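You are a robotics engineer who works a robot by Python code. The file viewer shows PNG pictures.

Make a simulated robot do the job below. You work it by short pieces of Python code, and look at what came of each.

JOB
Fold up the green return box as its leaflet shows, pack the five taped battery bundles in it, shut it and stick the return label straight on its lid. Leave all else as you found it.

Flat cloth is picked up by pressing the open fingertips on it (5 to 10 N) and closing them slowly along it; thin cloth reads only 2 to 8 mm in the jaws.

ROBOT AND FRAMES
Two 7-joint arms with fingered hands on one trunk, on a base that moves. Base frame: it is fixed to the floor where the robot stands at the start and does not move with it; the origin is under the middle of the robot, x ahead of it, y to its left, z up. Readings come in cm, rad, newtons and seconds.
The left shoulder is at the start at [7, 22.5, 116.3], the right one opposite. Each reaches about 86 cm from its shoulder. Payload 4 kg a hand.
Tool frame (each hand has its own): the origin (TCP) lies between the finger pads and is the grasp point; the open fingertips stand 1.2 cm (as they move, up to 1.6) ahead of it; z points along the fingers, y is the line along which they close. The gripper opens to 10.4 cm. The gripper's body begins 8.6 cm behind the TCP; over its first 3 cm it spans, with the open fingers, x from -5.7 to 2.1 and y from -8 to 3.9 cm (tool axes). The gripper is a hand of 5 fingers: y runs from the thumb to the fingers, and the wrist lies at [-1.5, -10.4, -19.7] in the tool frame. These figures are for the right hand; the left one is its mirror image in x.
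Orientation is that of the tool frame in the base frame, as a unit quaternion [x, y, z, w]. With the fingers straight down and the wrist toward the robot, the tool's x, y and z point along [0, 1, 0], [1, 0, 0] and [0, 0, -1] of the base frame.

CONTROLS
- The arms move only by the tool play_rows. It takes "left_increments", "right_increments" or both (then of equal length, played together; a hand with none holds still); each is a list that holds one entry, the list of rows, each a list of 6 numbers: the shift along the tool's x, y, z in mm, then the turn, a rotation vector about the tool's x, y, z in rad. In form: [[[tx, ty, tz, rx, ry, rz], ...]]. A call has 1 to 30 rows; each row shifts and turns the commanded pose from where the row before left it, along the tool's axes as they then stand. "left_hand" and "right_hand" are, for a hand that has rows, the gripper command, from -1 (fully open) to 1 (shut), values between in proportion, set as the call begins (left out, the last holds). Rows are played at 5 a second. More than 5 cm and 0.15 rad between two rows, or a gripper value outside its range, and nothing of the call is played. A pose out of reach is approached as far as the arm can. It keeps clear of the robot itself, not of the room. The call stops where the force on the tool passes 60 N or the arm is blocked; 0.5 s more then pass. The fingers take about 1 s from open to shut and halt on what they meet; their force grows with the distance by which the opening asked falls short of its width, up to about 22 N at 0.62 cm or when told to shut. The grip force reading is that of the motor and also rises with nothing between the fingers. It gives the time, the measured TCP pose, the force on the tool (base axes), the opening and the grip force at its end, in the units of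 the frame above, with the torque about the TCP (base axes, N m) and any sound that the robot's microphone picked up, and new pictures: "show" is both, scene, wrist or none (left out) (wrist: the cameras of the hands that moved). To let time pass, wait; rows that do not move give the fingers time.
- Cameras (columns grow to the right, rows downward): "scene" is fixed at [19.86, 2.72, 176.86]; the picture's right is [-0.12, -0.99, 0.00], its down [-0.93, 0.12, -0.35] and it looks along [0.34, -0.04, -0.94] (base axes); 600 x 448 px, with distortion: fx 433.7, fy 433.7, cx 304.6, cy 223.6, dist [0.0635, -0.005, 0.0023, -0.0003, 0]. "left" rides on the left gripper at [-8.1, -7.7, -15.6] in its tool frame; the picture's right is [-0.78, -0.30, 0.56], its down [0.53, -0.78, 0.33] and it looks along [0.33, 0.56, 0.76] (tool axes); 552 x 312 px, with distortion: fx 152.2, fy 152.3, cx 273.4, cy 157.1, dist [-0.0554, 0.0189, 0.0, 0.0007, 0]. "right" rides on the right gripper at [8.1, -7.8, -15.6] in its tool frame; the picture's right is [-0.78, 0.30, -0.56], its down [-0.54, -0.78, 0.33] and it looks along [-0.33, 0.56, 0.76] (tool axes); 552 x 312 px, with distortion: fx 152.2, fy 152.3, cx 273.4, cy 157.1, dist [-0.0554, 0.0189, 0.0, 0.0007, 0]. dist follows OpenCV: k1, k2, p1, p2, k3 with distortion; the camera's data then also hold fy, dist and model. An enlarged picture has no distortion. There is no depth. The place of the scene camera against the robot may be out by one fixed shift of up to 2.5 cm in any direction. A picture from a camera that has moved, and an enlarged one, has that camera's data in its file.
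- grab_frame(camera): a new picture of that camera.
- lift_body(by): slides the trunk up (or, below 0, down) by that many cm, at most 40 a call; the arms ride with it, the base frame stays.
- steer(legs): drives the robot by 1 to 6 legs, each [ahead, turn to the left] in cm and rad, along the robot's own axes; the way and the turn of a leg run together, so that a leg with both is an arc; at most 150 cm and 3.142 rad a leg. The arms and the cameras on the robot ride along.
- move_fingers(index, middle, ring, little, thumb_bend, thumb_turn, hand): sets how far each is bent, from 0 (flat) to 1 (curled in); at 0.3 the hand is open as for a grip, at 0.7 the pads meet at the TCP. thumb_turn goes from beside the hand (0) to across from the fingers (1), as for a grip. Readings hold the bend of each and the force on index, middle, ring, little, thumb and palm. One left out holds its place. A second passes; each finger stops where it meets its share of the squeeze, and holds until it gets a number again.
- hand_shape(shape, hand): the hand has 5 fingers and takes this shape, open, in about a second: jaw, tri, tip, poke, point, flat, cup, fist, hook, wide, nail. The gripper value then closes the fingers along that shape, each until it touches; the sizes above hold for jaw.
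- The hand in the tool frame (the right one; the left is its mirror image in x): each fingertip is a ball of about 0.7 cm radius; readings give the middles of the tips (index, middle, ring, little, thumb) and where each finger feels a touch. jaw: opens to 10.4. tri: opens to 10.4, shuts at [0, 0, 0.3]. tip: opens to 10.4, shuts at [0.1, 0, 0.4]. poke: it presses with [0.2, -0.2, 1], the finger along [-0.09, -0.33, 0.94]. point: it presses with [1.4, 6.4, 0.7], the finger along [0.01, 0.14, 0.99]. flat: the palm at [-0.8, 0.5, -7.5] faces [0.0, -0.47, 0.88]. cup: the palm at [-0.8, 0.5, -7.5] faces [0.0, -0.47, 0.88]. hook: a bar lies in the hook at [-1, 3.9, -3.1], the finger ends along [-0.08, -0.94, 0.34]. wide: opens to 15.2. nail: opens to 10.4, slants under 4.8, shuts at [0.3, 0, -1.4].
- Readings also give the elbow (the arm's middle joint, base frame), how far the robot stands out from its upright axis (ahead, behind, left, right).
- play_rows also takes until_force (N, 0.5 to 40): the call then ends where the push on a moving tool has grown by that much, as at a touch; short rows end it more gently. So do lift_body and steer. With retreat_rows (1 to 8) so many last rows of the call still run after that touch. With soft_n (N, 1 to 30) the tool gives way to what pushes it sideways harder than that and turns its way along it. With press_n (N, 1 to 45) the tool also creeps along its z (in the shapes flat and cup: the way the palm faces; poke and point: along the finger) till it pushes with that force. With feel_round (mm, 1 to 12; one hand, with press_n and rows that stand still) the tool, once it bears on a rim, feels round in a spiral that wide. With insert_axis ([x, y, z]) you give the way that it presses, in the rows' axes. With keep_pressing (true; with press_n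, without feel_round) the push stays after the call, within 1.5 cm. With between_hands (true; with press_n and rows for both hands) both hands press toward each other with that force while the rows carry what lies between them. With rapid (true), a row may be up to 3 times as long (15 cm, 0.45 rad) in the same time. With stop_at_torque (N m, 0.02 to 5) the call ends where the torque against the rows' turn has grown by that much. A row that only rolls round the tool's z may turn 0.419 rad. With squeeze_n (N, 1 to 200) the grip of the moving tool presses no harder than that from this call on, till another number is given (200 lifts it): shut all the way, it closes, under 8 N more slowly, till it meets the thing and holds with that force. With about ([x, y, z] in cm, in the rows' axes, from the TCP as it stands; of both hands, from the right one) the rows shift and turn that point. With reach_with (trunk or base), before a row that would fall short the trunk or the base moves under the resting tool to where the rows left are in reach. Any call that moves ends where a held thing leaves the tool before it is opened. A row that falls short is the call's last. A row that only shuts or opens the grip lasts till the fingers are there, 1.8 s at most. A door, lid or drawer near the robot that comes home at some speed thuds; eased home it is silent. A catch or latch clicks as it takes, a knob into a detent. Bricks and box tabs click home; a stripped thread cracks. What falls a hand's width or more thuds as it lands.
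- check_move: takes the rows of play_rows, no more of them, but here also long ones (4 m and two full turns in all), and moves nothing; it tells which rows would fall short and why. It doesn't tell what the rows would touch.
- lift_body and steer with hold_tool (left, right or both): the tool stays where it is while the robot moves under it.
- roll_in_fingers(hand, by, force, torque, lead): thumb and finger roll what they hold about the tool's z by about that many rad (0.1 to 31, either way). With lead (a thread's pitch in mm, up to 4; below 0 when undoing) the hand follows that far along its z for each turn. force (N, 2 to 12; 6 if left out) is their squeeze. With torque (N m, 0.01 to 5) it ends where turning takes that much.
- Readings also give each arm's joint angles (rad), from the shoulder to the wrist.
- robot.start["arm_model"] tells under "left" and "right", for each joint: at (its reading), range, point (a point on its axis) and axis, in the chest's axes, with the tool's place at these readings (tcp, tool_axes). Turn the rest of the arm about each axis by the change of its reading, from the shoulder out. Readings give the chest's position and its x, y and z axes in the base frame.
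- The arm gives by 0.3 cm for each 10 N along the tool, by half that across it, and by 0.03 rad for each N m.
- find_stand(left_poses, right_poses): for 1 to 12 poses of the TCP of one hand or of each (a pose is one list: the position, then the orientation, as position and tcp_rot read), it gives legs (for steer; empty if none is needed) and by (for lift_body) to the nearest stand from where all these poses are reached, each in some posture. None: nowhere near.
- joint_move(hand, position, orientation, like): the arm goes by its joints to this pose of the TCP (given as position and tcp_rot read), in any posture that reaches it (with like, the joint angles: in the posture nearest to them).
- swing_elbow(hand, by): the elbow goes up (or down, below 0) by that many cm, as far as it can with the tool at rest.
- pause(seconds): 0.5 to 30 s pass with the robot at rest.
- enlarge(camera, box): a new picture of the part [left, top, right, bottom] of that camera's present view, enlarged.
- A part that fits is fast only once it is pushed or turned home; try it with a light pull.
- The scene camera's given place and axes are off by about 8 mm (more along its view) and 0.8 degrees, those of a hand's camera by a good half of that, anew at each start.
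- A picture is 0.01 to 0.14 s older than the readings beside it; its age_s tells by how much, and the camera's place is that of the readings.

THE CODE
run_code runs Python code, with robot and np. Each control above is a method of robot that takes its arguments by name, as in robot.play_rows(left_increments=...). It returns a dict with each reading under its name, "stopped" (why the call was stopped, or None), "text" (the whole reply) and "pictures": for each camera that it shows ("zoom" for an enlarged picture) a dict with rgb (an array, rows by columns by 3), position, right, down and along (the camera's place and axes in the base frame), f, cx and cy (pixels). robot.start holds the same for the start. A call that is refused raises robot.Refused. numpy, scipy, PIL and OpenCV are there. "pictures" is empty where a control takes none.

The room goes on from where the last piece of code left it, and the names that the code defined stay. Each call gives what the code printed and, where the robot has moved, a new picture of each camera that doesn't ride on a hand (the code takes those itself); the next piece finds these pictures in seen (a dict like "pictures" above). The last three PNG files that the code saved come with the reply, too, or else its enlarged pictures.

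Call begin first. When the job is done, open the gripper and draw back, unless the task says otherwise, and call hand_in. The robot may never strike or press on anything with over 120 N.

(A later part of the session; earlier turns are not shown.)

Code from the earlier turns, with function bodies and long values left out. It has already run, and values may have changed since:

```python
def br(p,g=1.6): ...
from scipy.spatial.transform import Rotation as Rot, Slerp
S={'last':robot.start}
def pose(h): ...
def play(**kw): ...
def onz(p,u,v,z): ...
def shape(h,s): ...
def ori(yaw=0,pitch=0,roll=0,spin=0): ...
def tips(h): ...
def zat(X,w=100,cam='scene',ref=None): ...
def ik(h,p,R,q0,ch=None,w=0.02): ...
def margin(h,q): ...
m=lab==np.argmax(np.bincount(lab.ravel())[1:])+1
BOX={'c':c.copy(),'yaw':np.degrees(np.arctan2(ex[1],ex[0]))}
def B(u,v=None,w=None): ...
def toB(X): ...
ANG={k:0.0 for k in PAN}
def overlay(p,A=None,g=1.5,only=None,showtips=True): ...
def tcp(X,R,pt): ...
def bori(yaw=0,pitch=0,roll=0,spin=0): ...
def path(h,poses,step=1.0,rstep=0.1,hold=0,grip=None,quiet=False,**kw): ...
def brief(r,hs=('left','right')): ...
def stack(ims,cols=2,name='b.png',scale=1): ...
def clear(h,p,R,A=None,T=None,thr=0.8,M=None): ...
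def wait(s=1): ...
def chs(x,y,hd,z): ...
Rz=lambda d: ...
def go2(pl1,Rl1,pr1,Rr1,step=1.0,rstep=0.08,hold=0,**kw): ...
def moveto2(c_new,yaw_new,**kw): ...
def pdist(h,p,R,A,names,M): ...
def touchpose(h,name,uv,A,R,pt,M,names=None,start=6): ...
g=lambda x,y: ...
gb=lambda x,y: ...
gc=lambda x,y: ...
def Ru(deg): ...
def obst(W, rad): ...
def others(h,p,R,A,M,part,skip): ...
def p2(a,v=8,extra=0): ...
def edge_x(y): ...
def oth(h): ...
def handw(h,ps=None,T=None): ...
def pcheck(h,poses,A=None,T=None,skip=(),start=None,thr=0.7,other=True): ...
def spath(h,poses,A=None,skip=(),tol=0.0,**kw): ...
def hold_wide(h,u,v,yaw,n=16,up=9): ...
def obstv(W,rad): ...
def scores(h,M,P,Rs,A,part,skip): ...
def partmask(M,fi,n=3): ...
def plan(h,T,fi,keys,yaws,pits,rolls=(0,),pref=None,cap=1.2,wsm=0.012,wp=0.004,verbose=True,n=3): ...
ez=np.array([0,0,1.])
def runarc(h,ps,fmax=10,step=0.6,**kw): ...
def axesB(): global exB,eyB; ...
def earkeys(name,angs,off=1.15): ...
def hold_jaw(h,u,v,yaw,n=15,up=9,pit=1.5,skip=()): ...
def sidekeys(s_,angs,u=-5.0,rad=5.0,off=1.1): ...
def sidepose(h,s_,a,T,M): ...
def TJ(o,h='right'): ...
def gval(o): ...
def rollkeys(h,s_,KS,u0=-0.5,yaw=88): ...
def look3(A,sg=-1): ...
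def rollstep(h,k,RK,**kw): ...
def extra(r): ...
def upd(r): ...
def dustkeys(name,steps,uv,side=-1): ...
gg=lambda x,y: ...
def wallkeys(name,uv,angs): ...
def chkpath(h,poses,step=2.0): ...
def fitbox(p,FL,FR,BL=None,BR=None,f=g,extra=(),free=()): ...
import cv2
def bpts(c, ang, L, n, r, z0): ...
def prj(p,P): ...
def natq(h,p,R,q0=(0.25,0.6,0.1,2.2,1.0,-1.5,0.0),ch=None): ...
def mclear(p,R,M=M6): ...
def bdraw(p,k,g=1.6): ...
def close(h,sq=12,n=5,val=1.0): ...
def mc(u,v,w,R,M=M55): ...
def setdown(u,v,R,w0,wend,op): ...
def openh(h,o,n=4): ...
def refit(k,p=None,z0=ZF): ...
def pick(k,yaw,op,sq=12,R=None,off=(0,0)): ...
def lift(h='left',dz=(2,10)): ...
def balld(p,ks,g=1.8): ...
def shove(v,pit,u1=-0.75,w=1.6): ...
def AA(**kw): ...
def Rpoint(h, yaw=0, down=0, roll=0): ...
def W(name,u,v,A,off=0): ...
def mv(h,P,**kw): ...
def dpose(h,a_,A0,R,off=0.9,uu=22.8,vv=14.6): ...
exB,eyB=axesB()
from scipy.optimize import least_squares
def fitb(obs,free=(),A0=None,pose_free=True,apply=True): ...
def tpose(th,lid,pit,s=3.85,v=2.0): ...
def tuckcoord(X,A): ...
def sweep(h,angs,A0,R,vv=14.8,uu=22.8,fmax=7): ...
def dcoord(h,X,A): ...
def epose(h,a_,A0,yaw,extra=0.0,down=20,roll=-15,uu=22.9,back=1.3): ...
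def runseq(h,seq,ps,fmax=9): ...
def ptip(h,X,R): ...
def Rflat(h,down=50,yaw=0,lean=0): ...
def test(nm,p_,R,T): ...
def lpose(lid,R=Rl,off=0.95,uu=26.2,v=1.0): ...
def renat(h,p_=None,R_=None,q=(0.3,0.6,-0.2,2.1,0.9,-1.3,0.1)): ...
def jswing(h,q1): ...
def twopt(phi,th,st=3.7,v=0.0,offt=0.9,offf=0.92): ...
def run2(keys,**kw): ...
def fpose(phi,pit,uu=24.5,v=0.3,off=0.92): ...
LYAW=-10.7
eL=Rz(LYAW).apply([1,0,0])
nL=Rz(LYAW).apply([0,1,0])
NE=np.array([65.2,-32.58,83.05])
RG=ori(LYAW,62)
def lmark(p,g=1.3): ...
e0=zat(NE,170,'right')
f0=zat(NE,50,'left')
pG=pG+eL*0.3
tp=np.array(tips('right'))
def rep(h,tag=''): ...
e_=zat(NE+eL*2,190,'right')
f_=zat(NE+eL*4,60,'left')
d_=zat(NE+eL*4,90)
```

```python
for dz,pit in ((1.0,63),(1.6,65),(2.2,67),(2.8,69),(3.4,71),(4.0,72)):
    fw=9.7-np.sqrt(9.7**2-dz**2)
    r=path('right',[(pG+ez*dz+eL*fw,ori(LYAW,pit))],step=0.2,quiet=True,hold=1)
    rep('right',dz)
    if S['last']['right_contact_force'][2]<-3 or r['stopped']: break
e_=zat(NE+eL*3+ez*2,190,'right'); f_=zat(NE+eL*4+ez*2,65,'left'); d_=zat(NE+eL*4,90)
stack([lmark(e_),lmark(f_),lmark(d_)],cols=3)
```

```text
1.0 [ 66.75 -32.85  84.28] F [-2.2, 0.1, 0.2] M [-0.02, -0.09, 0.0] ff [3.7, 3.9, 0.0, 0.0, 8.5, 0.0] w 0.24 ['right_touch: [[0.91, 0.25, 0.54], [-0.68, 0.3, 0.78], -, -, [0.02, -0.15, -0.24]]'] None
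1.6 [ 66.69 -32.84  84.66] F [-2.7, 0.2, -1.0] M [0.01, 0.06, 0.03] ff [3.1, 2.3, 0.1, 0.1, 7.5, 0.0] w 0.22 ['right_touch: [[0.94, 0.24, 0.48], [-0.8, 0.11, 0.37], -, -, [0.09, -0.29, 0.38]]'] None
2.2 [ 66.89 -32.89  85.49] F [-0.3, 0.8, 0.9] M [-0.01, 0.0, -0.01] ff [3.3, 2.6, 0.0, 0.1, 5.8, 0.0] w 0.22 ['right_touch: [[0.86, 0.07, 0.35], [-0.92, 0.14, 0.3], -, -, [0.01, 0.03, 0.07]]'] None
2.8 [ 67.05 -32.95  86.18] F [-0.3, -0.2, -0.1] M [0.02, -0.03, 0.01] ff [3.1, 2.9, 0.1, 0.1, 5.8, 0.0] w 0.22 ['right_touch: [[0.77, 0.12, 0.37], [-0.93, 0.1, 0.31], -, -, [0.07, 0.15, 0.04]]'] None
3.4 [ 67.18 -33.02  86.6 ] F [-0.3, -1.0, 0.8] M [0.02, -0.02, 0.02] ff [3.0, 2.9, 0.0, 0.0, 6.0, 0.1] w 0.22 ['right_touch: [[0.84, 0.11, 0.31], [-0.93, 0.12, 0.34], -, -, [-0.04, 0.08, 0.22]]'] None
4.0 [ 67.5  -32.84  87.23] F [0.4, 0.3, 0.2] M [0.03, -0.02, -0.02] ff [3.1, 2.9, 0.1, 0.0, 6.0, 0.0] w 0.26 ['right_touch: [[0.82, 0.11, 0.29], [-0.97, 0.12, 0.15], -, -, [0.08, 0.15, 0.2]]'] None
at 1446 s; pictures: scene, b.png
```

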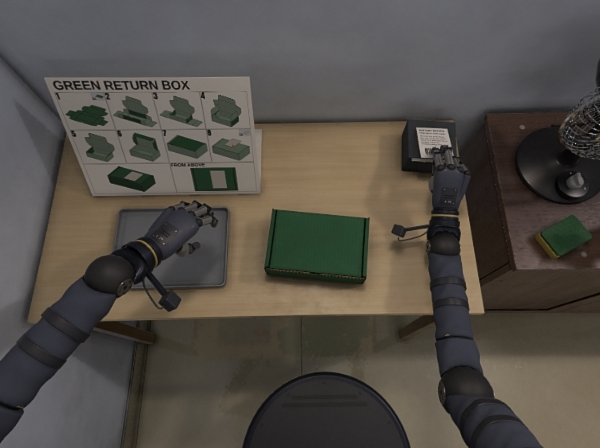

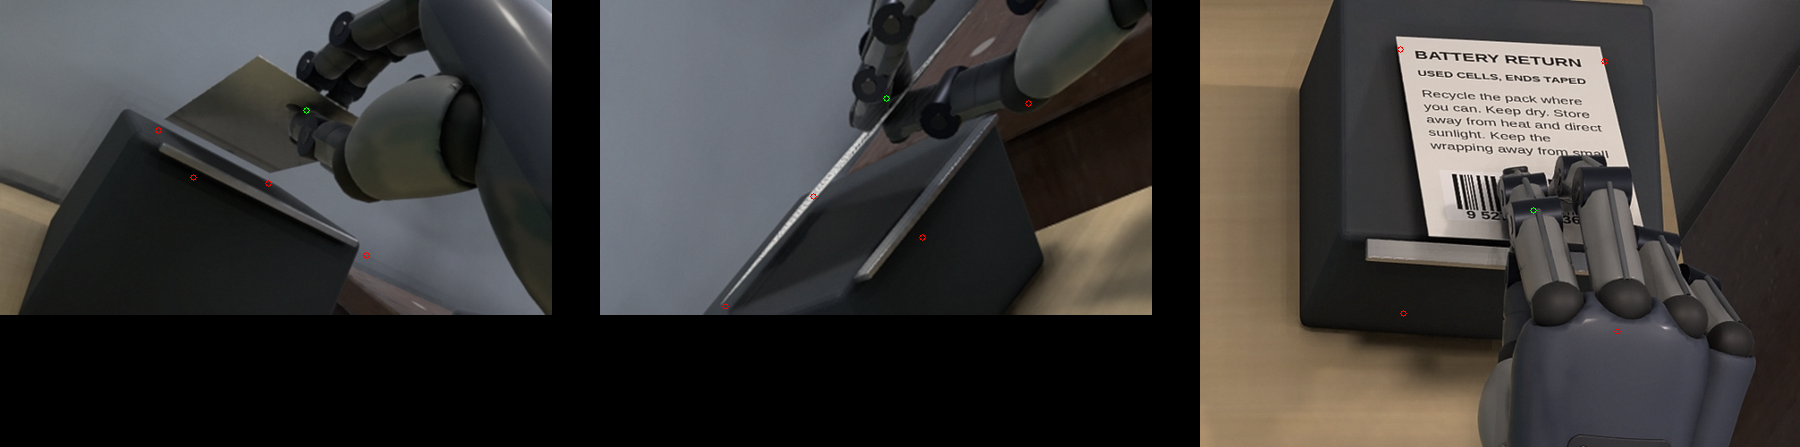

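```python
p_,R_=pose('right')
r=path('right',[(p_+ez*3.5-eL*1,R_)],step=0.6,until_force=4); rep('right')
Rh=bori(0,72)
P=[(p_+ez*6-eL*10,R_),(B(0,-14,17),Rh),(B(-4.2,-2,15),Rh)]
print(chkpath('right',P+[(B(-4.2,-2,10),Rh)]))
q0=np.array(S['last']['right_joint angles'])
for p2,R2 in P+[(B(-4.2,-2,10),Rh),(B(-9,-2,9),bori(0,76))]:
    q0,e=ik('right',p2,R2,q0); print(np.round(q0,2),round(float(e),2),round(float(margin('right',q0).min()),2))
```

```text
r pB [ 22.16 -25.47  14.57] F [0.1, -1.4, 0.6] w 0.26 ff [3.0, 2.8, 0.0, 0.0, 6.0, 0.0] mg 0.42 [[0.84, 0.15, 0.29], [-0.93, 0.1, 0.2], None, None, [0.01, 0.09, 0.26]]
 [ 66.5  -32.68  90.74] F [0.1, -1.4, 0.6] M [0.01, -0.01, 0.0] ff [3.0, 2.8, 0.0, 0.0, 6.0, 0.0] w 0.26 ['right_touch: [[0.84, 0.15, 0.29], [-0.93, 0.1, 0.2], -, -, [0.01, 0.09, 0.26]]'] None
every row is in reach
[ 0.03 -0.02  0.08  1.67  0.03  0.22 -0.05] 0.0 0.38
[-0.36 -0.36 -0.12  1.91 -0.06  0.34 -0.33] 0.0 0.04
[-0.37 -0.4  -0.41  1.68  0.3   0.62 -0.86] 0.0 0.0
[-0.31 -0.36 -0.39  1.51  0.31  0.75 -0.79] 0.0 0.05
[-0.39 -0.31 -0.45  1.47  0.27  0.93 -0.75] 0.0 0.1
at 1448 s; pictures: scene
```

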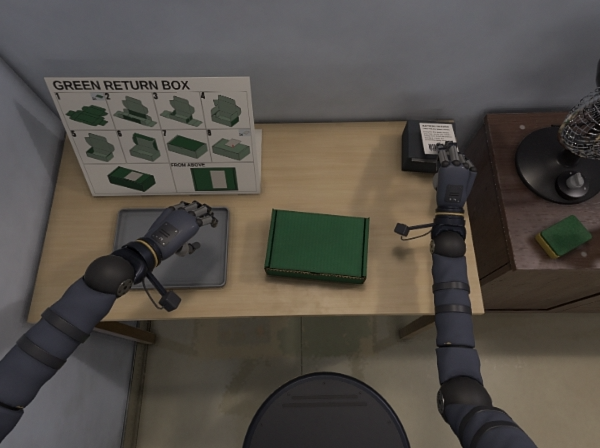

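```python
p_,R_=pose('right')
r=path('right',[(p_+ez*2.5-eL*4,R_)],step=1.0); 
r=robot.steer(legs=[[-5,0]]); upd(r); rep('right'); print(S['last']['robot x, y, heading'])
r=robot.swing_elbow(hand='right',by=5); upd(r); print(S['last']['right_joint angles'],S['last']['right_elbow'])
P=[(B(0,-14,17),Rh),(B(-4.2,-2,15),Rh)]
print(chkpath('right',P+[(B(-4.2,-2,10),Rh),(B(-10,-2,9),bori(0,74))]))
```

```text
r pB [ 18.09 -25.8   17.08] F [-0.2, 0.3, 0.0] w 0.25 ff [3.2, 3.0, 0.0, 0.0, 6.2, 0.0] mg 0.40 [[0.79, 0.1, 0.32], [-0.88, 0.09, 0.19], None, None, [0.02, 0.0, 0.28]]
 [ 57.67 -31.48  93.09] F [0.6, -0.3, 1.0] M [-0.01, -0.02, 0.01] ff [3.1, 3.1, 0.1, 0.0, 6.1, 0.1] w 0.26 ['right_touch: [[0.78, 0.04, 0.28], [-0.88, 0.2, 0.19], -, -, [-0.02, 0.15, 0.19]]'] None
[-7.38, 0.06, -0.095]
[0.309, 0.506, -0.578, 1.487, 1.492, 0.667, -0.981] [6.77, -38.41, 92.89]
every row is in reach
at 1453 s; pictures: scene
```

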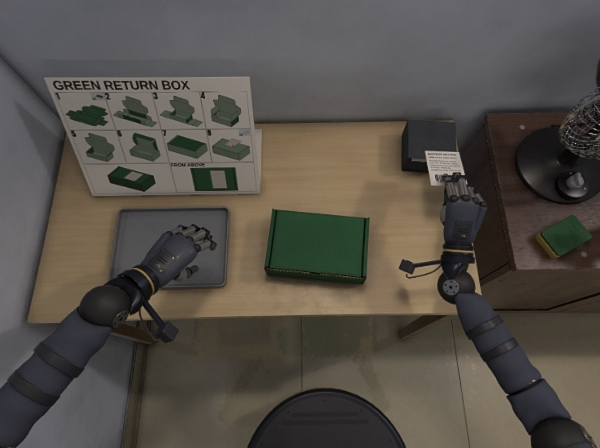

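```python
a=zat(B(0,0,6.4),125); A0img=a
rgb=a['rgb'].astype(float)
green=((rgb[...,1]>rgb[...,0]*1.25)&(rgb[...,1]>rgb[...,2]*1.05))
gray=cv2.GaussianBlur(rgb.mean(2),(0,0),0.8)
def scan(p,X0,d,rng,mode):
    ts=np.arange(-rng,rng,0.01); P=prj(p,X0+ts[:,None]*d)
    img=p['rgb'].astype(np.float32)
    val=cv2.remap(img,P[:,0].astype(np.float32)[None],P[:,1].astype(np.float32)[None],cv2.INTER_LINEAR)[0]
    if mode=='dark': s=val.mean(1); w=np.maximum(0,np.percentile(s,60)*0.75-s); return (ts*w).sum()/w.sum()
    if mode=='red':
        s=np.convolve(val[:,0],np.ones(7)/7,'same')[5:-5]; g=np.abs(np.gradient(s)); i=np.argmax(g); return ts[5:-5][i]
def boxedges(p):
    out={}
    for nm,v0 in (('gapL',10.4),('gapR',-10.4)):
        us=np.linspace(-5.5,6,12); out[nm]=np.polyfit(us,[v0+scan(p,B(u,v0,6.5),eyB,0.7,'dark') for u in us],1)
    for nm,v0 in (('outL',11.4),('outR',-11.4)):
        us=np.linspace(-5.5,6,12); out[nm]=np.polyfit(us,[v0+scan(p,B(u,v0,6.7),eyB,0.6,'red') for u in us],1)
    vs=np.linspace(-9,9,15); out['back']=np.polyfit(vs,[7.3+scan(p,B(7.3,v,6.4),exB,0.8,'red') for v in vs],1)
    for k,c in out.items(): print(k,'offset',round(c[1],2),'angle',round(np.degrees(np.arctan(c[0]))*(-1 if k=='back' else 1),2))
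    return out
E=boxedges(a)
print(toB(onz(a,300,223,82.6)))
stack([overlay(a,ANG)],cols=1)
```

```text
gapL offset 10.61 angle 0.41
gapR offset -10.25 angle 0.24
outL offset 11.65 angle 0.14
outR offset -11.26 angle 0.39
back offset 7.21 angle 0.2
[0.07 0.04 6.43]
at 1453 s; pictures: b.png
```

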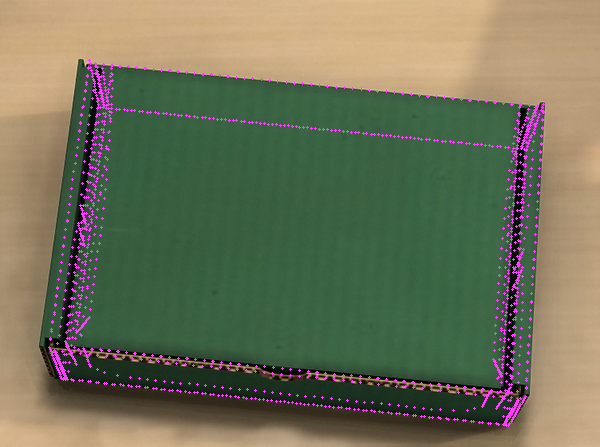

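```python
BOX['c']=BOX['c']+eyB*0.19; BOX['yaw']+=0.27; axesB(); print(BOX)
Rh=bori(0,72)
P=[(B(0,-14,17),Rh),(B(-4.2,-2,13),Rh)]
mv('right',P,step=1.5,rstep=0.06)
mv('left',[(B(2,17,17),bori(-45,15))],step=2.0)
rep('right'); print(S['last']['right_joint angles'],S['last']['right_elbow'])
XC=B(0.5,-2,11)
a=zat(XC,100); b=zat(XC,140,'left'); c_=zat(XC,200,'right')
stack([br(a,1.2),br(b,1.2),br(c_,1.2)],cols=3)
```

```text
{'c': array([50.49, -2.79, 76.17]), 'yaw': np.float64(-12.364946902078115)}
r pB [-4.4  -2.12 12.91] F [0.3, -0.5, -0.7] w 0.02 ff [3.3, 3.4, 0.0, 0.1, 6.6, 0.0] mg 0.42 [[0.9, 0.18, 0.44], [-0.9, 0.04, 0.25], None, None, [0.0, 0.08, 0.31]]
l pB [ 2.12 17.01 17.14] F [0.1, -0.3, 0.0] w 4.2 ff [0.0, 0.1, 0.0, 0.0, 0.0, 0.0] mg 0.99 
 [45.76 -3.94 89.09] F [0.0, 0.0, -0.2] M [-0.01, 0.05, -0.01] ff [3.3, 3.4, 0.0, 0.0, 6.5, 0.0] w 0.02 ['right_touch: [[0.96, 0.11, 0.34], [-0.92, 0.08, 0.27], -, -, [0.02, 0.12, 0.32]]'] None
[0.087, 0.021, -0.871, 1.513, 1.246, 1.026, -1.335] [1.76, -22.04, 87.8]
at 1460 s; pictures: scene, b.png
```

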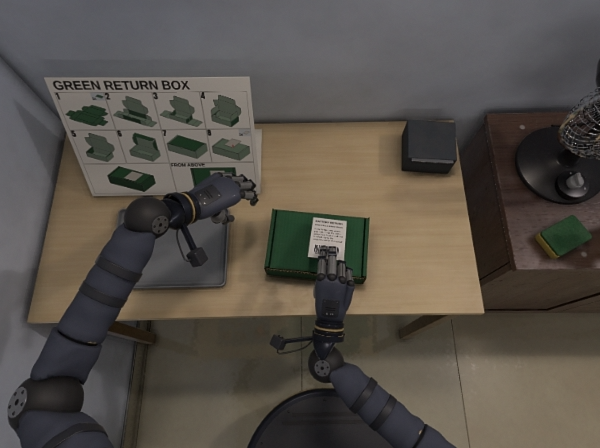

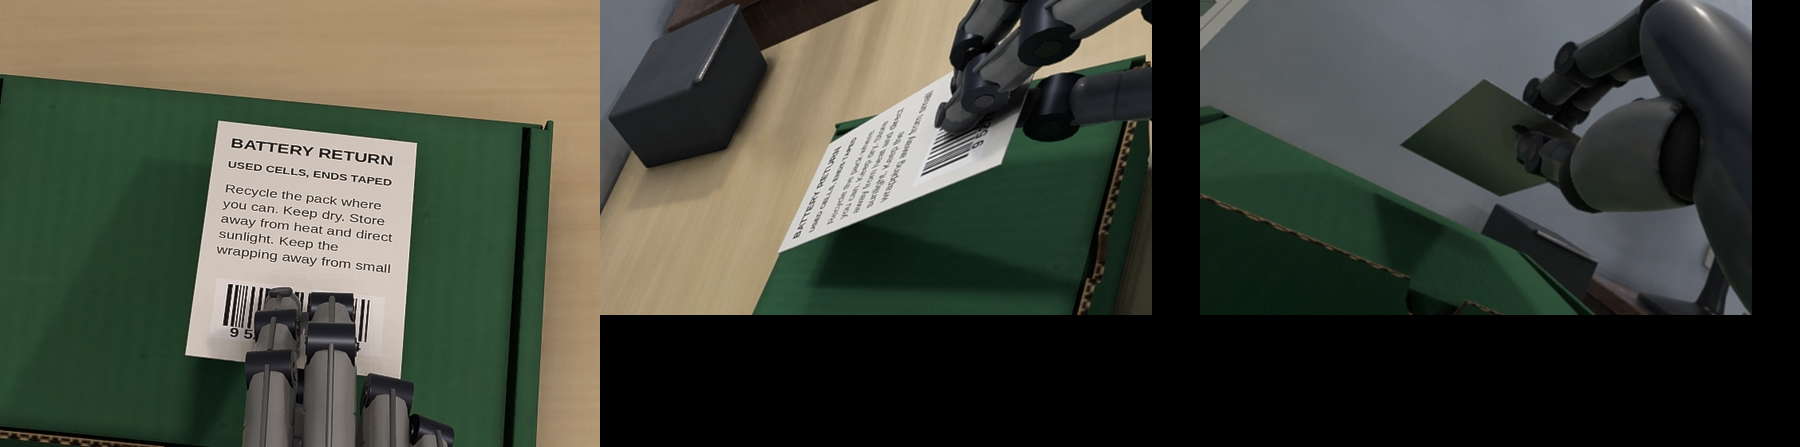

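```python
LL,LW=11.25,7.53
LC={'TL':(LL/2,LW/2),'TR':(LL/2,-LW/2),'BL':(-LL/2,LW/2),'BR':(-LL/2,-LW/2)}
def labR(x): return Rz(BOX['yaw'])*Rot.from_euler('ZYX',x[3:6],degrees=True)
def labpt(x,k): return B(*x[:3])+labR(x).apply([LC[k][0],LC[k][1],0])
def fitlab(obs,x0):
    def f(x):
        out=[]
        for p,k,u,v,w_ in obs:
            X=labpt(x,k); d=np.linalg.norm(X-np.array(p['position']))
            out+=list((prj(p,X)[0]-[u,v])*d/p['f']*w_)
        return np.array(out)
    s=least_squares(f,x0); print('label u,v,w,yaw,pitch,roll',np.round(s.x,2),'res',np.round(np.hypot(s.fun[::2],s.fun[1::2]),2))
    print({k:np.round(toB(labpt(s.x,k)),2).tolist() for k in LC})
    return s.x
obs=[(a,'TL',219,121,3),(a,'TR',417,143,3),(a,'BL',186,355,3),(b,'TL',179,252,1),(b,'BL',403,164,1),(b,'TR',241,140,0.5),(c_,'TL',201,146,1),(c_,'TR',301,197,1),(c_,'BL',283,80,1)]
xl=fitlab(obs,[0,-2,11,0,20,0])
p_,R_=pose('right'); print('in tool',np.round(R_.inv().apply(B(*xl[:3])-p_),2),{k:np.round(R_.inv().apply(labpt(xl,k)-p_),2).tolist() for k in LC})
```

```text
label u,v,w,yaw,pitch,roll [-0.36 -2.18 11.4  -1.36 21.62 -0.4 ] res [0.23 0.14 0.23 0.26 0.46 0.49 0.3  0.27 0.17]
{'TL': [4.95, 1.46, 9.31], 'TR': [4.79, -6.07, 9.35], 'BL': [-5.5, 1.71, 13.45], 'BR': [-5.66, -5.82, 13.5]}
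in tool [-0.06 -0.21  4.29] {'TL': [3.56, -0.58, 9.99], 'TR': [-3.97, -0.59, 9.8], 'BL': [3.85, 0.16, -1.23], 'BR': [-3.68, 0.15, -1.42]}
at 1460 s; pictures: none, as the robot has not moved
```

```python
p_,R_=pose('right')
Rlab_t=R_.inv()*labR(xl)                       # label in the tool frame
FE_t=R_.inv().apply((labpt(xl,'TL')+labpt(xl,'TR'))/2-p_)   # far edge middle in the tool frame
def labpose(u,v,w,yaw=0.0,tilt=22.0,roll=0.0):
    R=Rz(BOX['yaw'])*Rot.from_euler('ZYX',[yaw,tilt,roll],degrees=True)*Rlab_t.inv()
    return (B(u,v,w)-R.apply(FE_t),R)
pp,RRr=labpose(5.65,-1.97,7.05)
pe,Re=labpose(5.65,-1.97,6.4)
print(toB(pe),clear('right',pe,Re,ANG,thr=2.0))
r=path('right',[labpose(5.65,-1.97,8.5),(pp,RRr)],step=0.4,rstep=0.02,hold=2); rep('right')
def faredge(p,w,u0=5.65,v0=-1.97):
    vs=np.linspace(v0-3.2,v0+3.2,14); c=np.polyfit(vs-v0,[u0+scan(p,B(u0,v,w),exB,0.55,'red') for v in vs],1)
    sl=[v0+s*LW/2+scan(p,B(u0-0.35,v0+s*LW/2,w+0.14),eyB,0.6,'red') for s in (1,-1)]
    print('far edge u',round(c[1],2),'yaw',round(-np.degrees(np.arctan(c[0])),2),'sides v',np.round(sl,2),'mid',round(np.mean(sl),2))
    return c[1],-np.degrees(np.arctan(c[0])),np.mean(sl)
a=zat(B(1,-2,7),90); faredge(a,7.05)
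b=zat(B(2,-2,8),110,'left'); c_=zat(B(2,-2,8),170,'right')
stack([br(a,1.2),br(b,1.2),br(c_,1.6)],cols=3)
```

```text
[-3.57 -2.02 10.05] {'thumb-front': 1.0, 'thumb-lid': 1.1, 'thumb-tuck': 1.2}
r pB [-3.52 -1.84 10.92] F [0.13, 0.01, -0.23] w 0.02 ff [3.6, 3.3, 0.1, 0.0, 6.8, 0.1] mg 0.42 [[0.86, 0.09, 0.47], [-0.75, 0.19, 0.24], None, None, [-0.02, 0.1, 0.33]]
 [46.65 -3.83 87.09] F [-0.7, -0.1, 0.5] M [-0.02, -0.01, 0.03] ff [3.6, 3.3, 0.1, 0.0, 6.8, 0.1] w 0.02 ['right_touch: [[0.86, 0.09, 0.47], [-0.75, 0.19, 0.24], -, -, [-0.02, 0.1, 0.33]]'] None
far edge u 5.69 yaw 1.68 sides v [ 2.12 -5.48] mid -1.68
at 1462 s; pictures: scene, b.png
```

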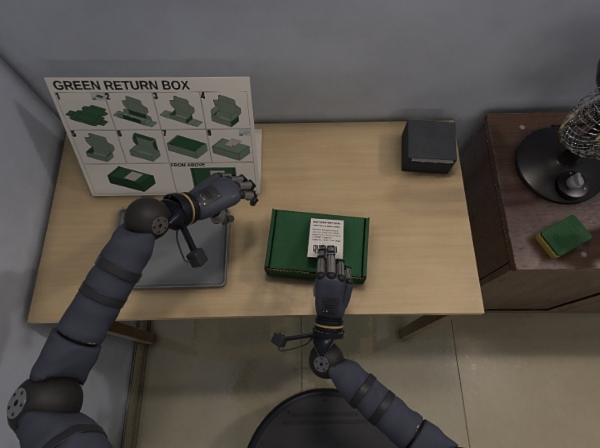

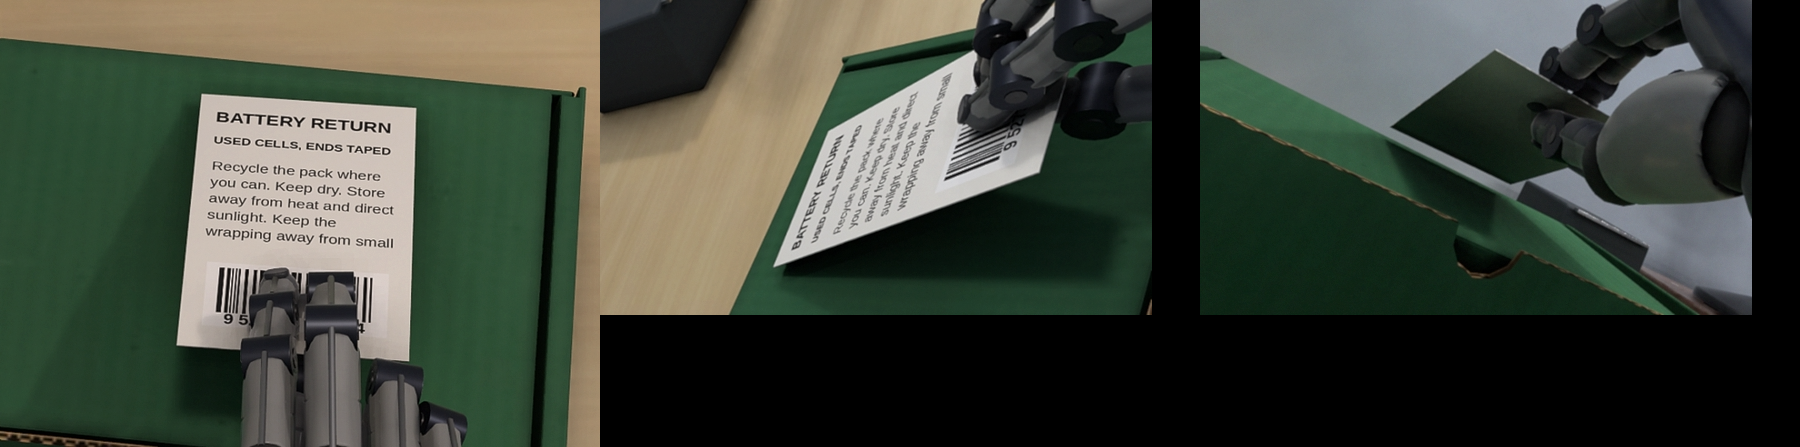

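```python
obs=[(a,'TL',201,94,3),(a,'TR',416,108,3),(a,'BL',177,345,3),(a,'BR',409,361,3),(b,'TL',174,267,1),(b,'BL',439,173,1),(b,'TR',226,131,0.7),(c_,'TL',191,127,1),(c_,'TR',289,181,1),(c_,'BL',238,50,1)]
xl=fitlab(obs,[0,-2,9,0,20,0])
x2=fitlab(obs[:4]+[(o[0],o[1],o[2],o[3],0.05) for o in obs[4:]],xl)
Rm=pose('right')[1]; print('hand rot error',np.round(np.degrees((Rm*RRr.inv()).as_rotvec()),2), toB(pose('right')[0])-toB(pp))
vs=np.linspace(-6,6,15); c=np.polyfit(vs,[7.25+scan(a,B(7.25,v,6.4),exB,0.5,'red') for v in vs],1); print('lid back edge',c[1],-np.degrees(np.arctan(c[0])))
```

```text
label u,v,w,yaw,pitch,roll [ 0.55 -1.74  8.84  0.94 21.68 -1.48] res [0.09 0.28 0.18 0.37 0.31 0.54 0.23 0.52 0.92 1.53]
{'TL': [5.68, 2.11, 6.67], 'TR': [5.87, -5.41, 6.85], 'BL': [-4.78, 1.94, 10.83], 'BR': [-4.58, -5.59, 11.01]}
label u,v,w,yaw,pitch,roll [ 0.2  -1.77 10.01  1.06 23.   -0.91] res [0.05 0.05 0.02 0.02 0.04 0.05 0.04 0.04 0.08 0.12]
{'TL': [5.28, 2.09, 7.76], 'TR': [5.47, -5.43, 7.87], 'BL': [-5.07, 1.9, 12.15], 'BR': [-4.89, -5.63, 12.26]}
hand rot error [ 0.13 -0.18 -0.2 ] [0.05 0.18 0.22]
lid back edge 7.201999999999998 -0.06445772475910767
at 1462 s; pictures: none, as the robot has not moved
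```

```python
cy,cr,cv,cu=-1.0,1.2,-0.2,0.0
def lp(w,tilt=22.0): return labpose(5.65+cu,-1.97+cv,w,cy,tilt,cr)
r=path('right',[lp(6.9)],step=0.2,rstep=0.01,hold=3); rep('right')
a=zat(B(1,-2,7),90); faredge(a,6.9)
b=zat(B(5,-2,7),70,'left'); c_=zat(B(5,-2,7),90,'right')
stack([br(a,1.2),br(b,1.4),br(c_,2.2)],cols=3)
```

```text
r pB [-3.51 -2.26 10.45] F [0.03, 0.14, 0.17] w 0.02 ff [3.7, 3.3, 0.0, 0.0, 6.8, 0.1] mg 0.41 [[0.96, 0.1, 0.41], [-0.74, 0.23, 0.28], None, None, [0.02, 0.09, 0.36]]
 [46.57 -4.25 86.62] F [-0.2, 0.6, -0.2] M [-0.05, -0.01, 0.04] ff [3.7, 3.3, 0.0, 0.0, 6.8, 0.1] w 0.02 ['right_touch: [[0.96, 0.1, 0.41], [-0.74, 0.23, 0.28], -, -, [0.02, 0.09, 0.36]]'] None
far edge u 5.51 yaw 0.23 sides v [ 1.69 -5.88] mid -2.1
at 1464 s; pictures: scene, b.png
```

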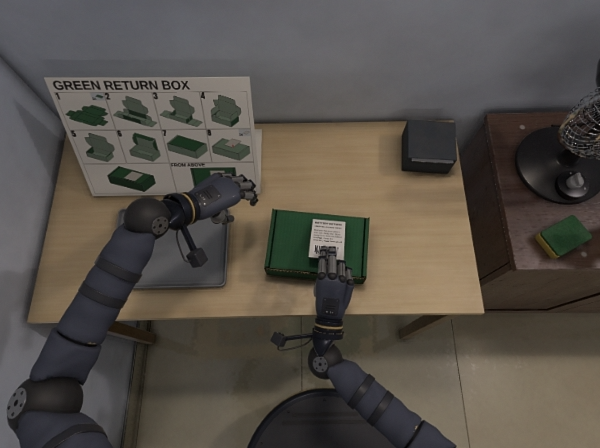

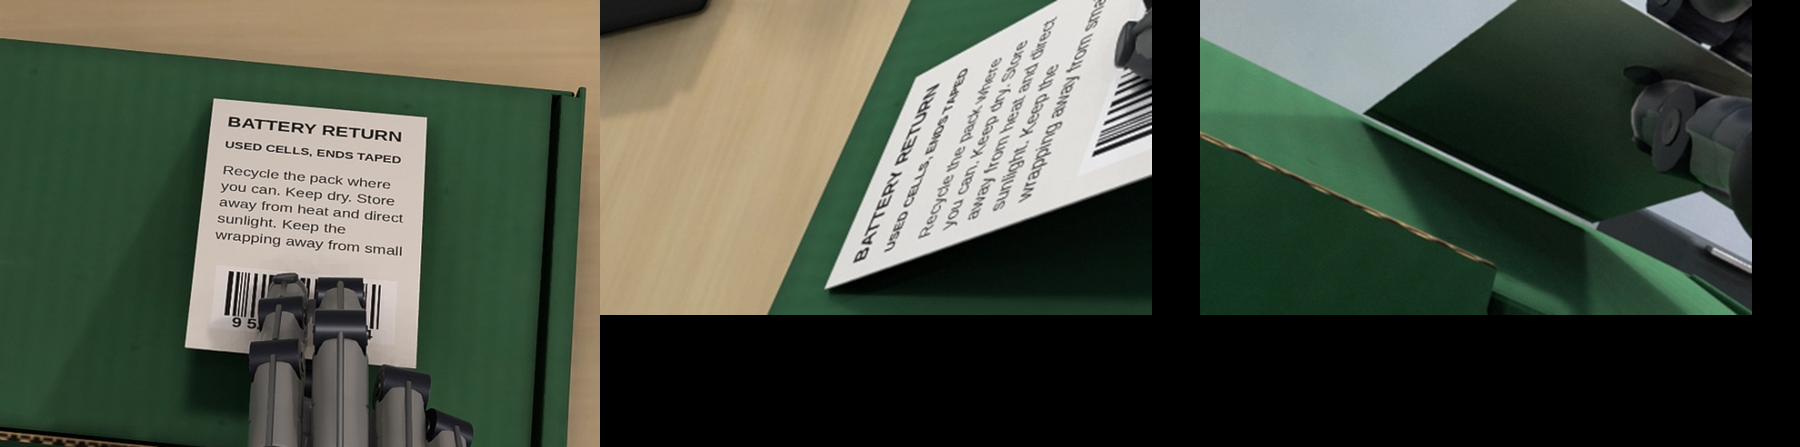

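```python
cv+=0.08; cu+=0.05
r=path('right',[lp(6.4)],step=0.1,rstep=0.01,hold=3); rep('right')
shape('left','point')
Rpp=bori(-62,0)
XP=B(4.35,-2.0,6.42+0.52+0.8)
P=[ptip('left',XP+ez*9+eyB*6,Rpp),ptip('left',XP+ez*4,Rpp),ptip('left',XP+ez*1.2,Rpp)]
print(chkpath('left',P),pcheck('left',P,thr=2.5))
a=zat(B(1,-2,7),90); faredge(a,6.45)
b=zat(B(5,-2,7),70,'left'); c_=zat(B(5,-2,7),90,'right')
stack([br(a,1.2),br(b,1.4),br(c_,2.2)],cols=3)
```

```text
r pB [-3.56 -1.87  9.98] F [-0.08, 0.09, -0.46] w 0.02 ff [3.6, 3.3, 0.0, 0.0, 7.0, 0.1] mg 0.40 [[0.84, 0.08, 0.39], [-0.81, 0.15, 0.29], None, None, [0.04, 0.1, 0.35]]
 [46.61 -3.86 86.15] F [0.5, 0.0, 0.7] M [0.02, -0.03, 0.02] ff [3.6, 3.3, 0.0, 0.0, 7.0, 0.1] w 0.02 ['right_touch: [[0.84, 0.08, 0.39], [-0.81, 0.15, 0.29], -, -, [0.04, 0.1, 0.35]]'] None
every row is in reach {'idx-lid': 1.6}
far edge u 5.66 yaw -0.18 sides v [ 2.07 -5.53] mid -1.73
at 1467 s; pictures: scene, b.png
```

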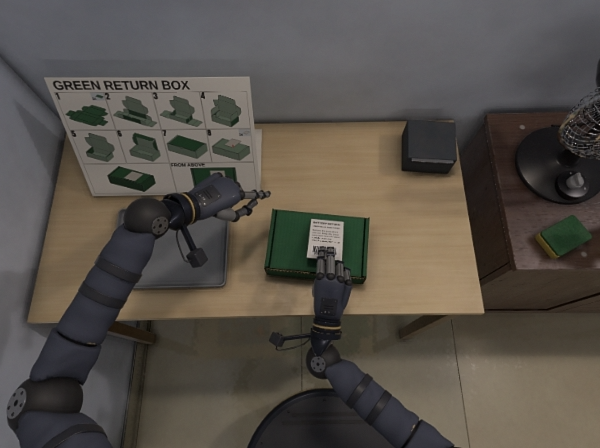

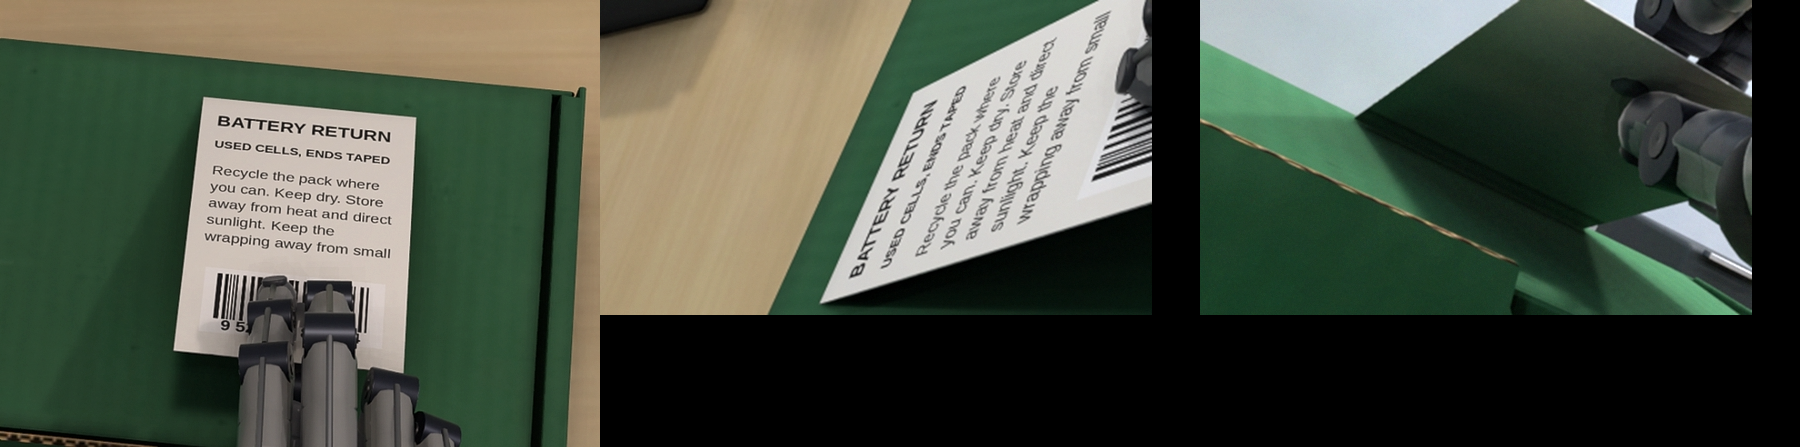

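```python
for it in range(3):
    cv-= (0.2 if it==0 else (m+1.97)*0.8)
    r=path('right',[lp(6.38)],step=0.1,rstep=0.01,hold=2,quiet=True)
    a=zat(B(1,-2,7),90); u_,y_,m=faredge(a,6.43)
    if abs(m+1.97)<0.13 and abs(y_)<0.5: break
rep('right')
mv('left',P,step=1.5)
a=zat(B(1,-2,7),110); b=zat(B(3,-2,8),170,'left'); c_=zat(B(4,-2,7),130,'right')
stack([br(a,1.2),br(b,1.4),br(c_,2.2)],cols=3)
print(np.round(toB(np.array(tips('left')[0])),2))
```

```text
far edge u 5.73 yaw -0.06 sides v [ 1.82 -5.8 ] mid -1.99
 [46.56 -4.13 86.23] F [-0.5, -0.2, -1.3] M [0.03, -0.01, -0.02] ff [3.6, 3.3, 0.0, 0.1, 6.8, 0.0] w 0.02 ['right_touch: [[0.91, 0.19, 0.36], [-0.75, 0.12, 0.32], -, -, [0.1, 0.12, 0.34]]'] None
l pB [2.65 4.42 8.86] F [0.0, 0.1, 0.4] w 0.01 ff [0.0, 0.0, 0.0, 0.1, 0.0, 0.1] mg 0.82 
[ 4.27 -1.38  8.67]
at 1471 s; pictures: scene, b.png
```

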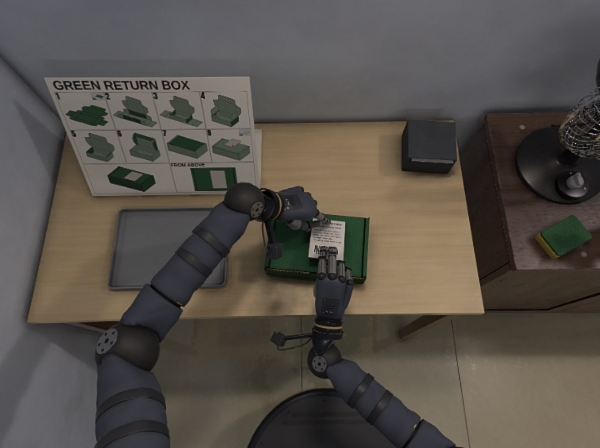

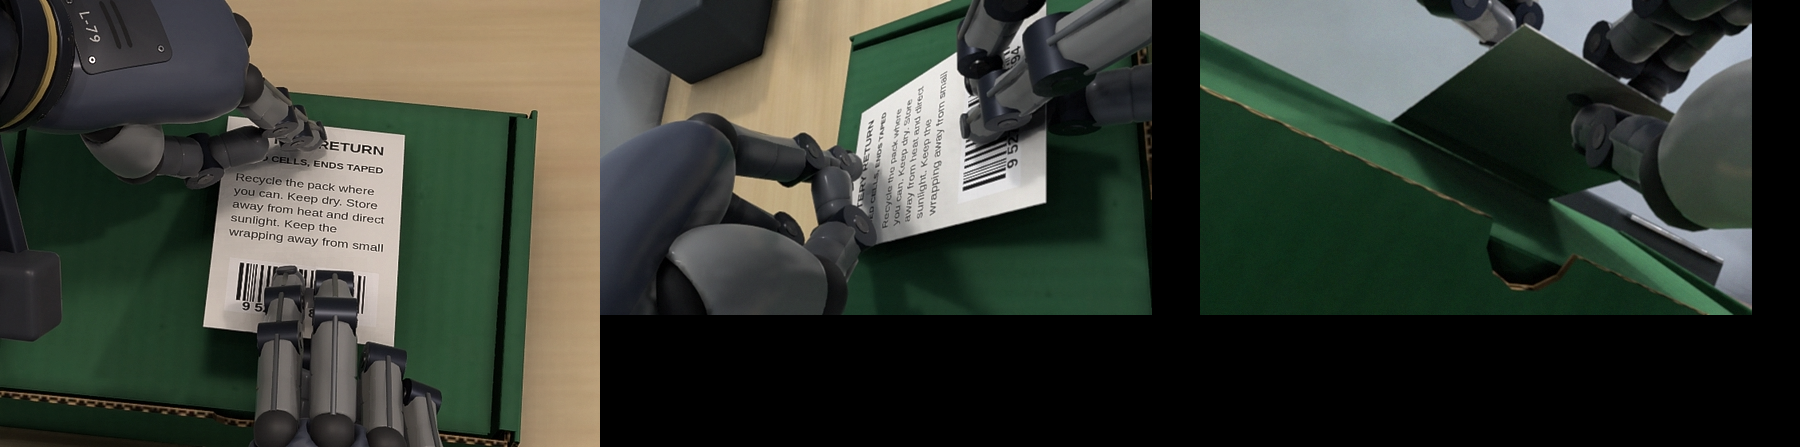

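```python
print(S['last']['left_fingertips'])
Tp=np.array(S['last']['left_fingertips'][0])
r=path('left',[(tcp(B(4.45,-2.0,8.1),Rpp,Tp),Rpp)],step=0.25,until_force=2)
print(np.round(toB(np.array(tips('left')[0])),2))
r=play(left_increments=[[[0]*6]*10],press_n=3.0,keep_pressing=True)
rep('left'); rep('right'); print(np.round(toB(np.array(tips('left')[0])),2))
a=zat(B(1,-2,7),110); b=zat(B(3,-2,8),170,'left'); c_=zat(B(4,-2,7),130,'right')
stack([br(a,1.2),br(b,1.4),br(c_,2.2)],cols=3)
```

```text
[[-1.32, 5.88, 0.19], [0.92, -0.64, -5.7], [2.48, -0.85, -6.35], [3.75, -0.96, -6.74], [-1.79, 3.06, -2.66]]
l pB [2.79 3.72 8.23] F [0.4, -0.3, -0.3] w 0.01 ff [0.1, 0.0, 0.0, 0.0, 0.0, 0.0] mg 0.80 
[ 4.36 -2.1   8.03]
 [54.16  0.15 83.69] F [-0.3, 0.7, 2.4] M [-0.21, -0.03, 0.0] ff [2.4, 0.0, 0.0, 0.1, 0.1, 0.0] w 0.01 ['left_touch: [[-1.58, 6.25, 0.54], -, -, -, -]'] None
 [46.54 -4.14 86.23] F [-0.3, -0.2, 0.1] M [0.01, 0.02, -0.03] ff [3.3, 3.0, 0.1, 0.1, 6.6, 0.0] w 0.02 ['right_touch: [[0.85, 0.09, 0.35], [-0.97, 0.17, 0.29], -, -, [0.01, 0.0, 0.26]]'] None
[ 4.69 -2.58  7.54]
at 1475 s; pictures: scene, b.png
```

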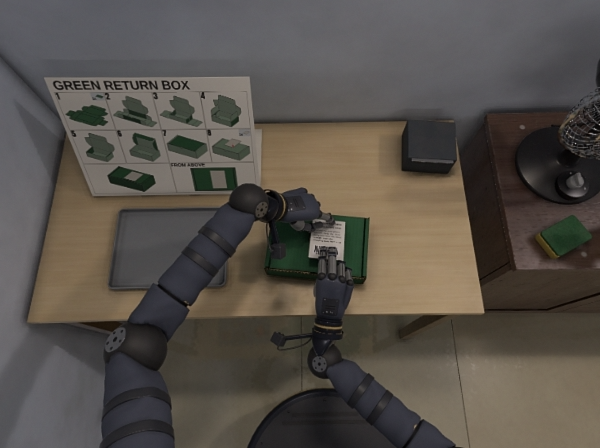

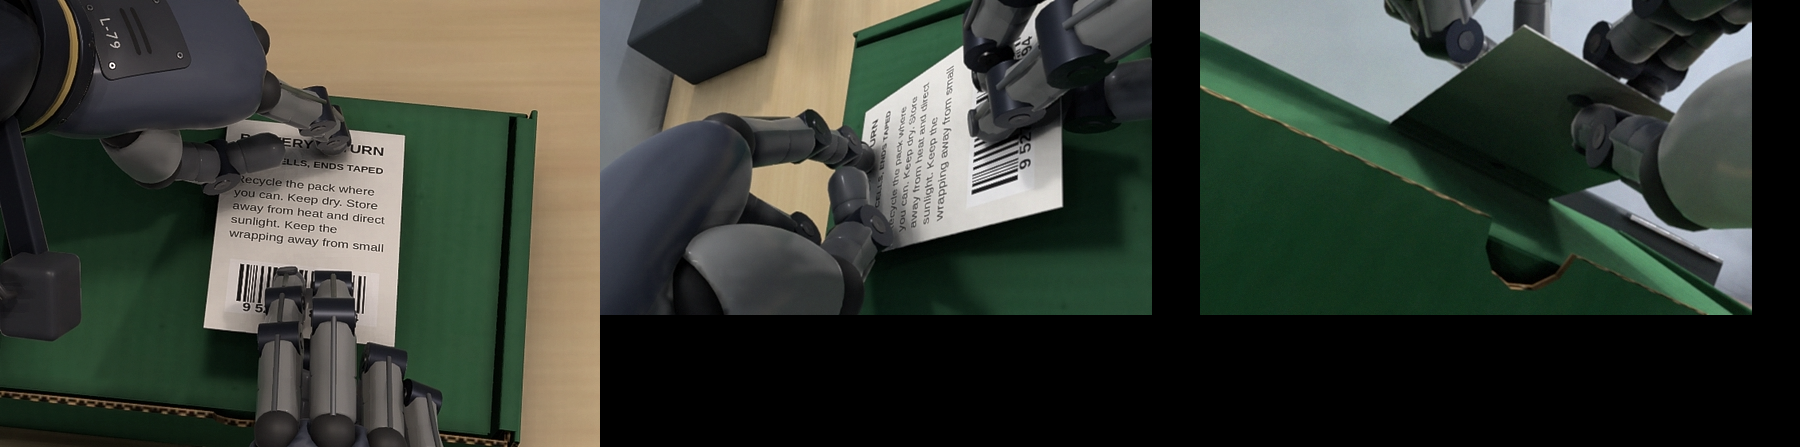

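```python
r=play(right_increments=[[[0]*6]*8],right_hand=gval(1.1))
rep('right'); rep('left')
Tt=np.array(S['last']['right_fingertips'][4]); t0=toB(np.array(tips('right')[4])); print(np.round(t0,2))
def thp(u,w,pit): R=bori(0,pit); return (tcp(B(u,t0[1],w),R,Tt),R)
steps=[(t0[0]-0.3,t0[2]-0.1,65),(-4.2,8.2,58),(-4.6,7.7,53),(-4.9,7.3,50)]
for k in steps:
    p_,R_=thp(*k); print(k,clear('right',p_,R_,ANG,thr=0.6))
a=zat(B(1,-2,7),110); b=zat(B(0,-2,8),190,'left')
stack([br(a,1.2),br(b,1.4)],cols=2)
```

```text
[46.53 -4.13 86.24] F [0.0, -0.2, 0.5] M [0.01, 0.01, 0.01] ff [0.0, 0.0, 0.1, 0.0, 0.3, 0.0] w 1.14 [] None
 [53.93  0.25 83.58] F [0.9, -0.7, 1.4] M [-0.13, -0.01, 0.06] ff [2.1, 0.0, 0.0, 0.0, 0.1, 0.0] w 9.57 ['left_touch: [[-1.63, 6.39, 0.55], -, -, -, -]'] None
[-3.72 -2.22  8.74]
(np.float64(-4.016656295346284), np.float64(8.635375017851809), 65) {}
(-4.2, 8.2, 58) {'thumb-lid': 0.6}
(-4.6, 7.7, 53) {'thumb-front': 0.4, 'thumb-lid': 0.3, 'thumb-tuck': 0.4}
(-4.9, 7.3, 50) {'thumb-front': -0.0, 'thumb-lid': -0.0, 'thumb-tuck': 0.1}
at 1477 s; pictures: scene, b.png
```

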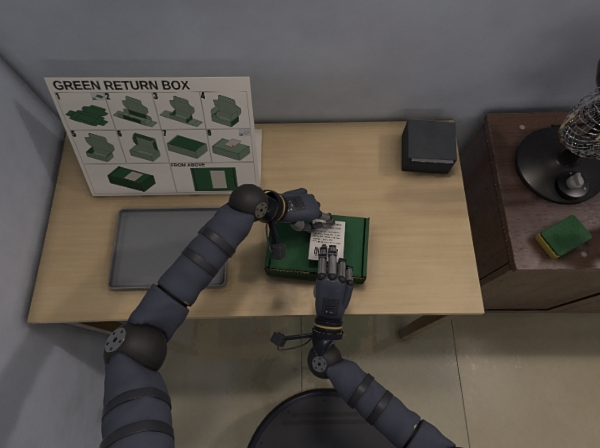

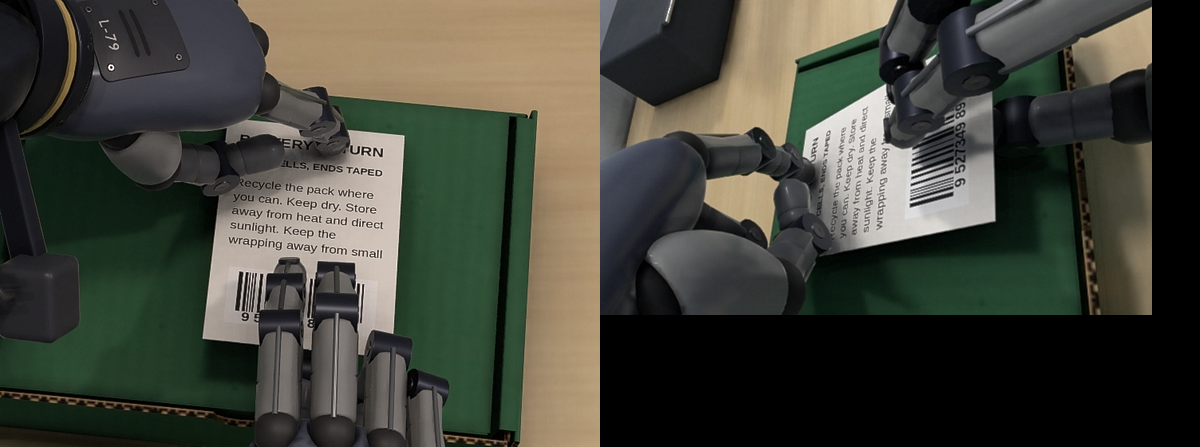

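```python
steps=[(t0[0]-0.3,t0[2]-0.1,65),(-4.2,8.25,58),(-4.6,7.85,53),(-4.9,7.55,50)]
for k in steps:
    r=path('right',[thp(*k)],step=0.15,rstep=0.02,quiet=True,hold=2)
    L=S['last']; print(k,L['right_contact_force'],L['right_finger forces'],'left',L['left_finger forces'][0],np.round(toB(np.array(tips('left')[0])),2))
a0=zat(B(1,-2,7),110); b0=zat(B(0,-2,8),190,'left')
for k in [(-5.5,7.5,50),(-6.0,7.5,50),(-6.5,7.5,50),(-7.2,7.6,50),(-8.2,7.8,50)]:
    r=path('right',[thp(*k)],step=0.12,rstep=0.02,quiet=True,hold=2)
    L=S['last']; print(k,L['right_contact_force'],L['right_finger forces'],'left',L['left_finger forces'][0],np.round(toB(np.array(tips('left')[0])),2))
wait(1.5); rep('left')
a=zat(B(1,-2,7),110); b=zat(B(0,-2,8),190,'left')
stack([br(a0,1.2),br(b0,1.4),br(a,1.2),br(b,1.4)],cols=2)
```

```text
(np.float64(-4.016656295346284), np.float64(8.635375017851809), 65) [0.2, -0.1, -0.1] [0.0, 0.0, 0.1, 0.0, 0.4, 0.0] left 2.6 [ 4.44 -2.55  7.4 ]
(-4.2, 8.25, 58) [0.3, 0.1, -0.9] [0.0, 0.0, 0.1, 0.1, 0.3, 0.0] left 2.5 [ 4.43 -2.52  7.38]
(-4.6, 7.85, 53) [-0.1, 0.6, 0.5] [0.0, 0.0, 0.1, 0.1, 0.3, 0.1] left 2.2 [ 4.48 -2.54  7.37]
(-4.9, 7.55, 50) [0.0, -0.2, -0.1] [0.0, 0.1, 0.0, 0.0, 0.2, 0.0] left 2.1 [ 4.49 -2.52  7.34]
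(-5.5, 7.5, 50) [0.0, 0.1, -0.4] [0.1, 0.1, 0.1, 0.0, 0.1, 0.1] left 2.5 [ 4.47 -2.55  7.33]
(-6.0, 7.5, 50) [-0.3, 0.3, -0.6] [0.0, 0.1, 0.1, 0.0, 0.2, 0.0] left 2.7 [ 4.5  -2.55  7.34]
(-6.5, 7.5, 50) [-0.6, 0.6, -0.6] [0.0, 0.0, 0.0, 0.1, 0.3, 0.1] left 2.3 [ 4.54 -2.46  7.18]
(-7.2, 7.6, 50) [0.1, 0.2, -0.6] [0.1, 0.0, 0.1, 0.1, 0.0, 0.0] left 2.6 [ 4.6  -2.56  7.17]
(-8.2, 7.8, 50) [-0.4, 0.0, 0.5] [0.0, 0.0, 0.0, 0.0, 0.1, 0.0] left 3.0 [ 4.55 -2.55  7.06]
 [54.03  0.15 83.23] F [-0.1, -0.5, 3.2] M [-0.22, -0.04, -0.02] ff [2.8, 0.1, 0.0, 0.0, 0.0, 0.0] w 9.6 ['left_touch: [[-1.22, 6.47, 0.48], -, -, -, -]'] None
at 1495 s; pictures: scene, b.png
```

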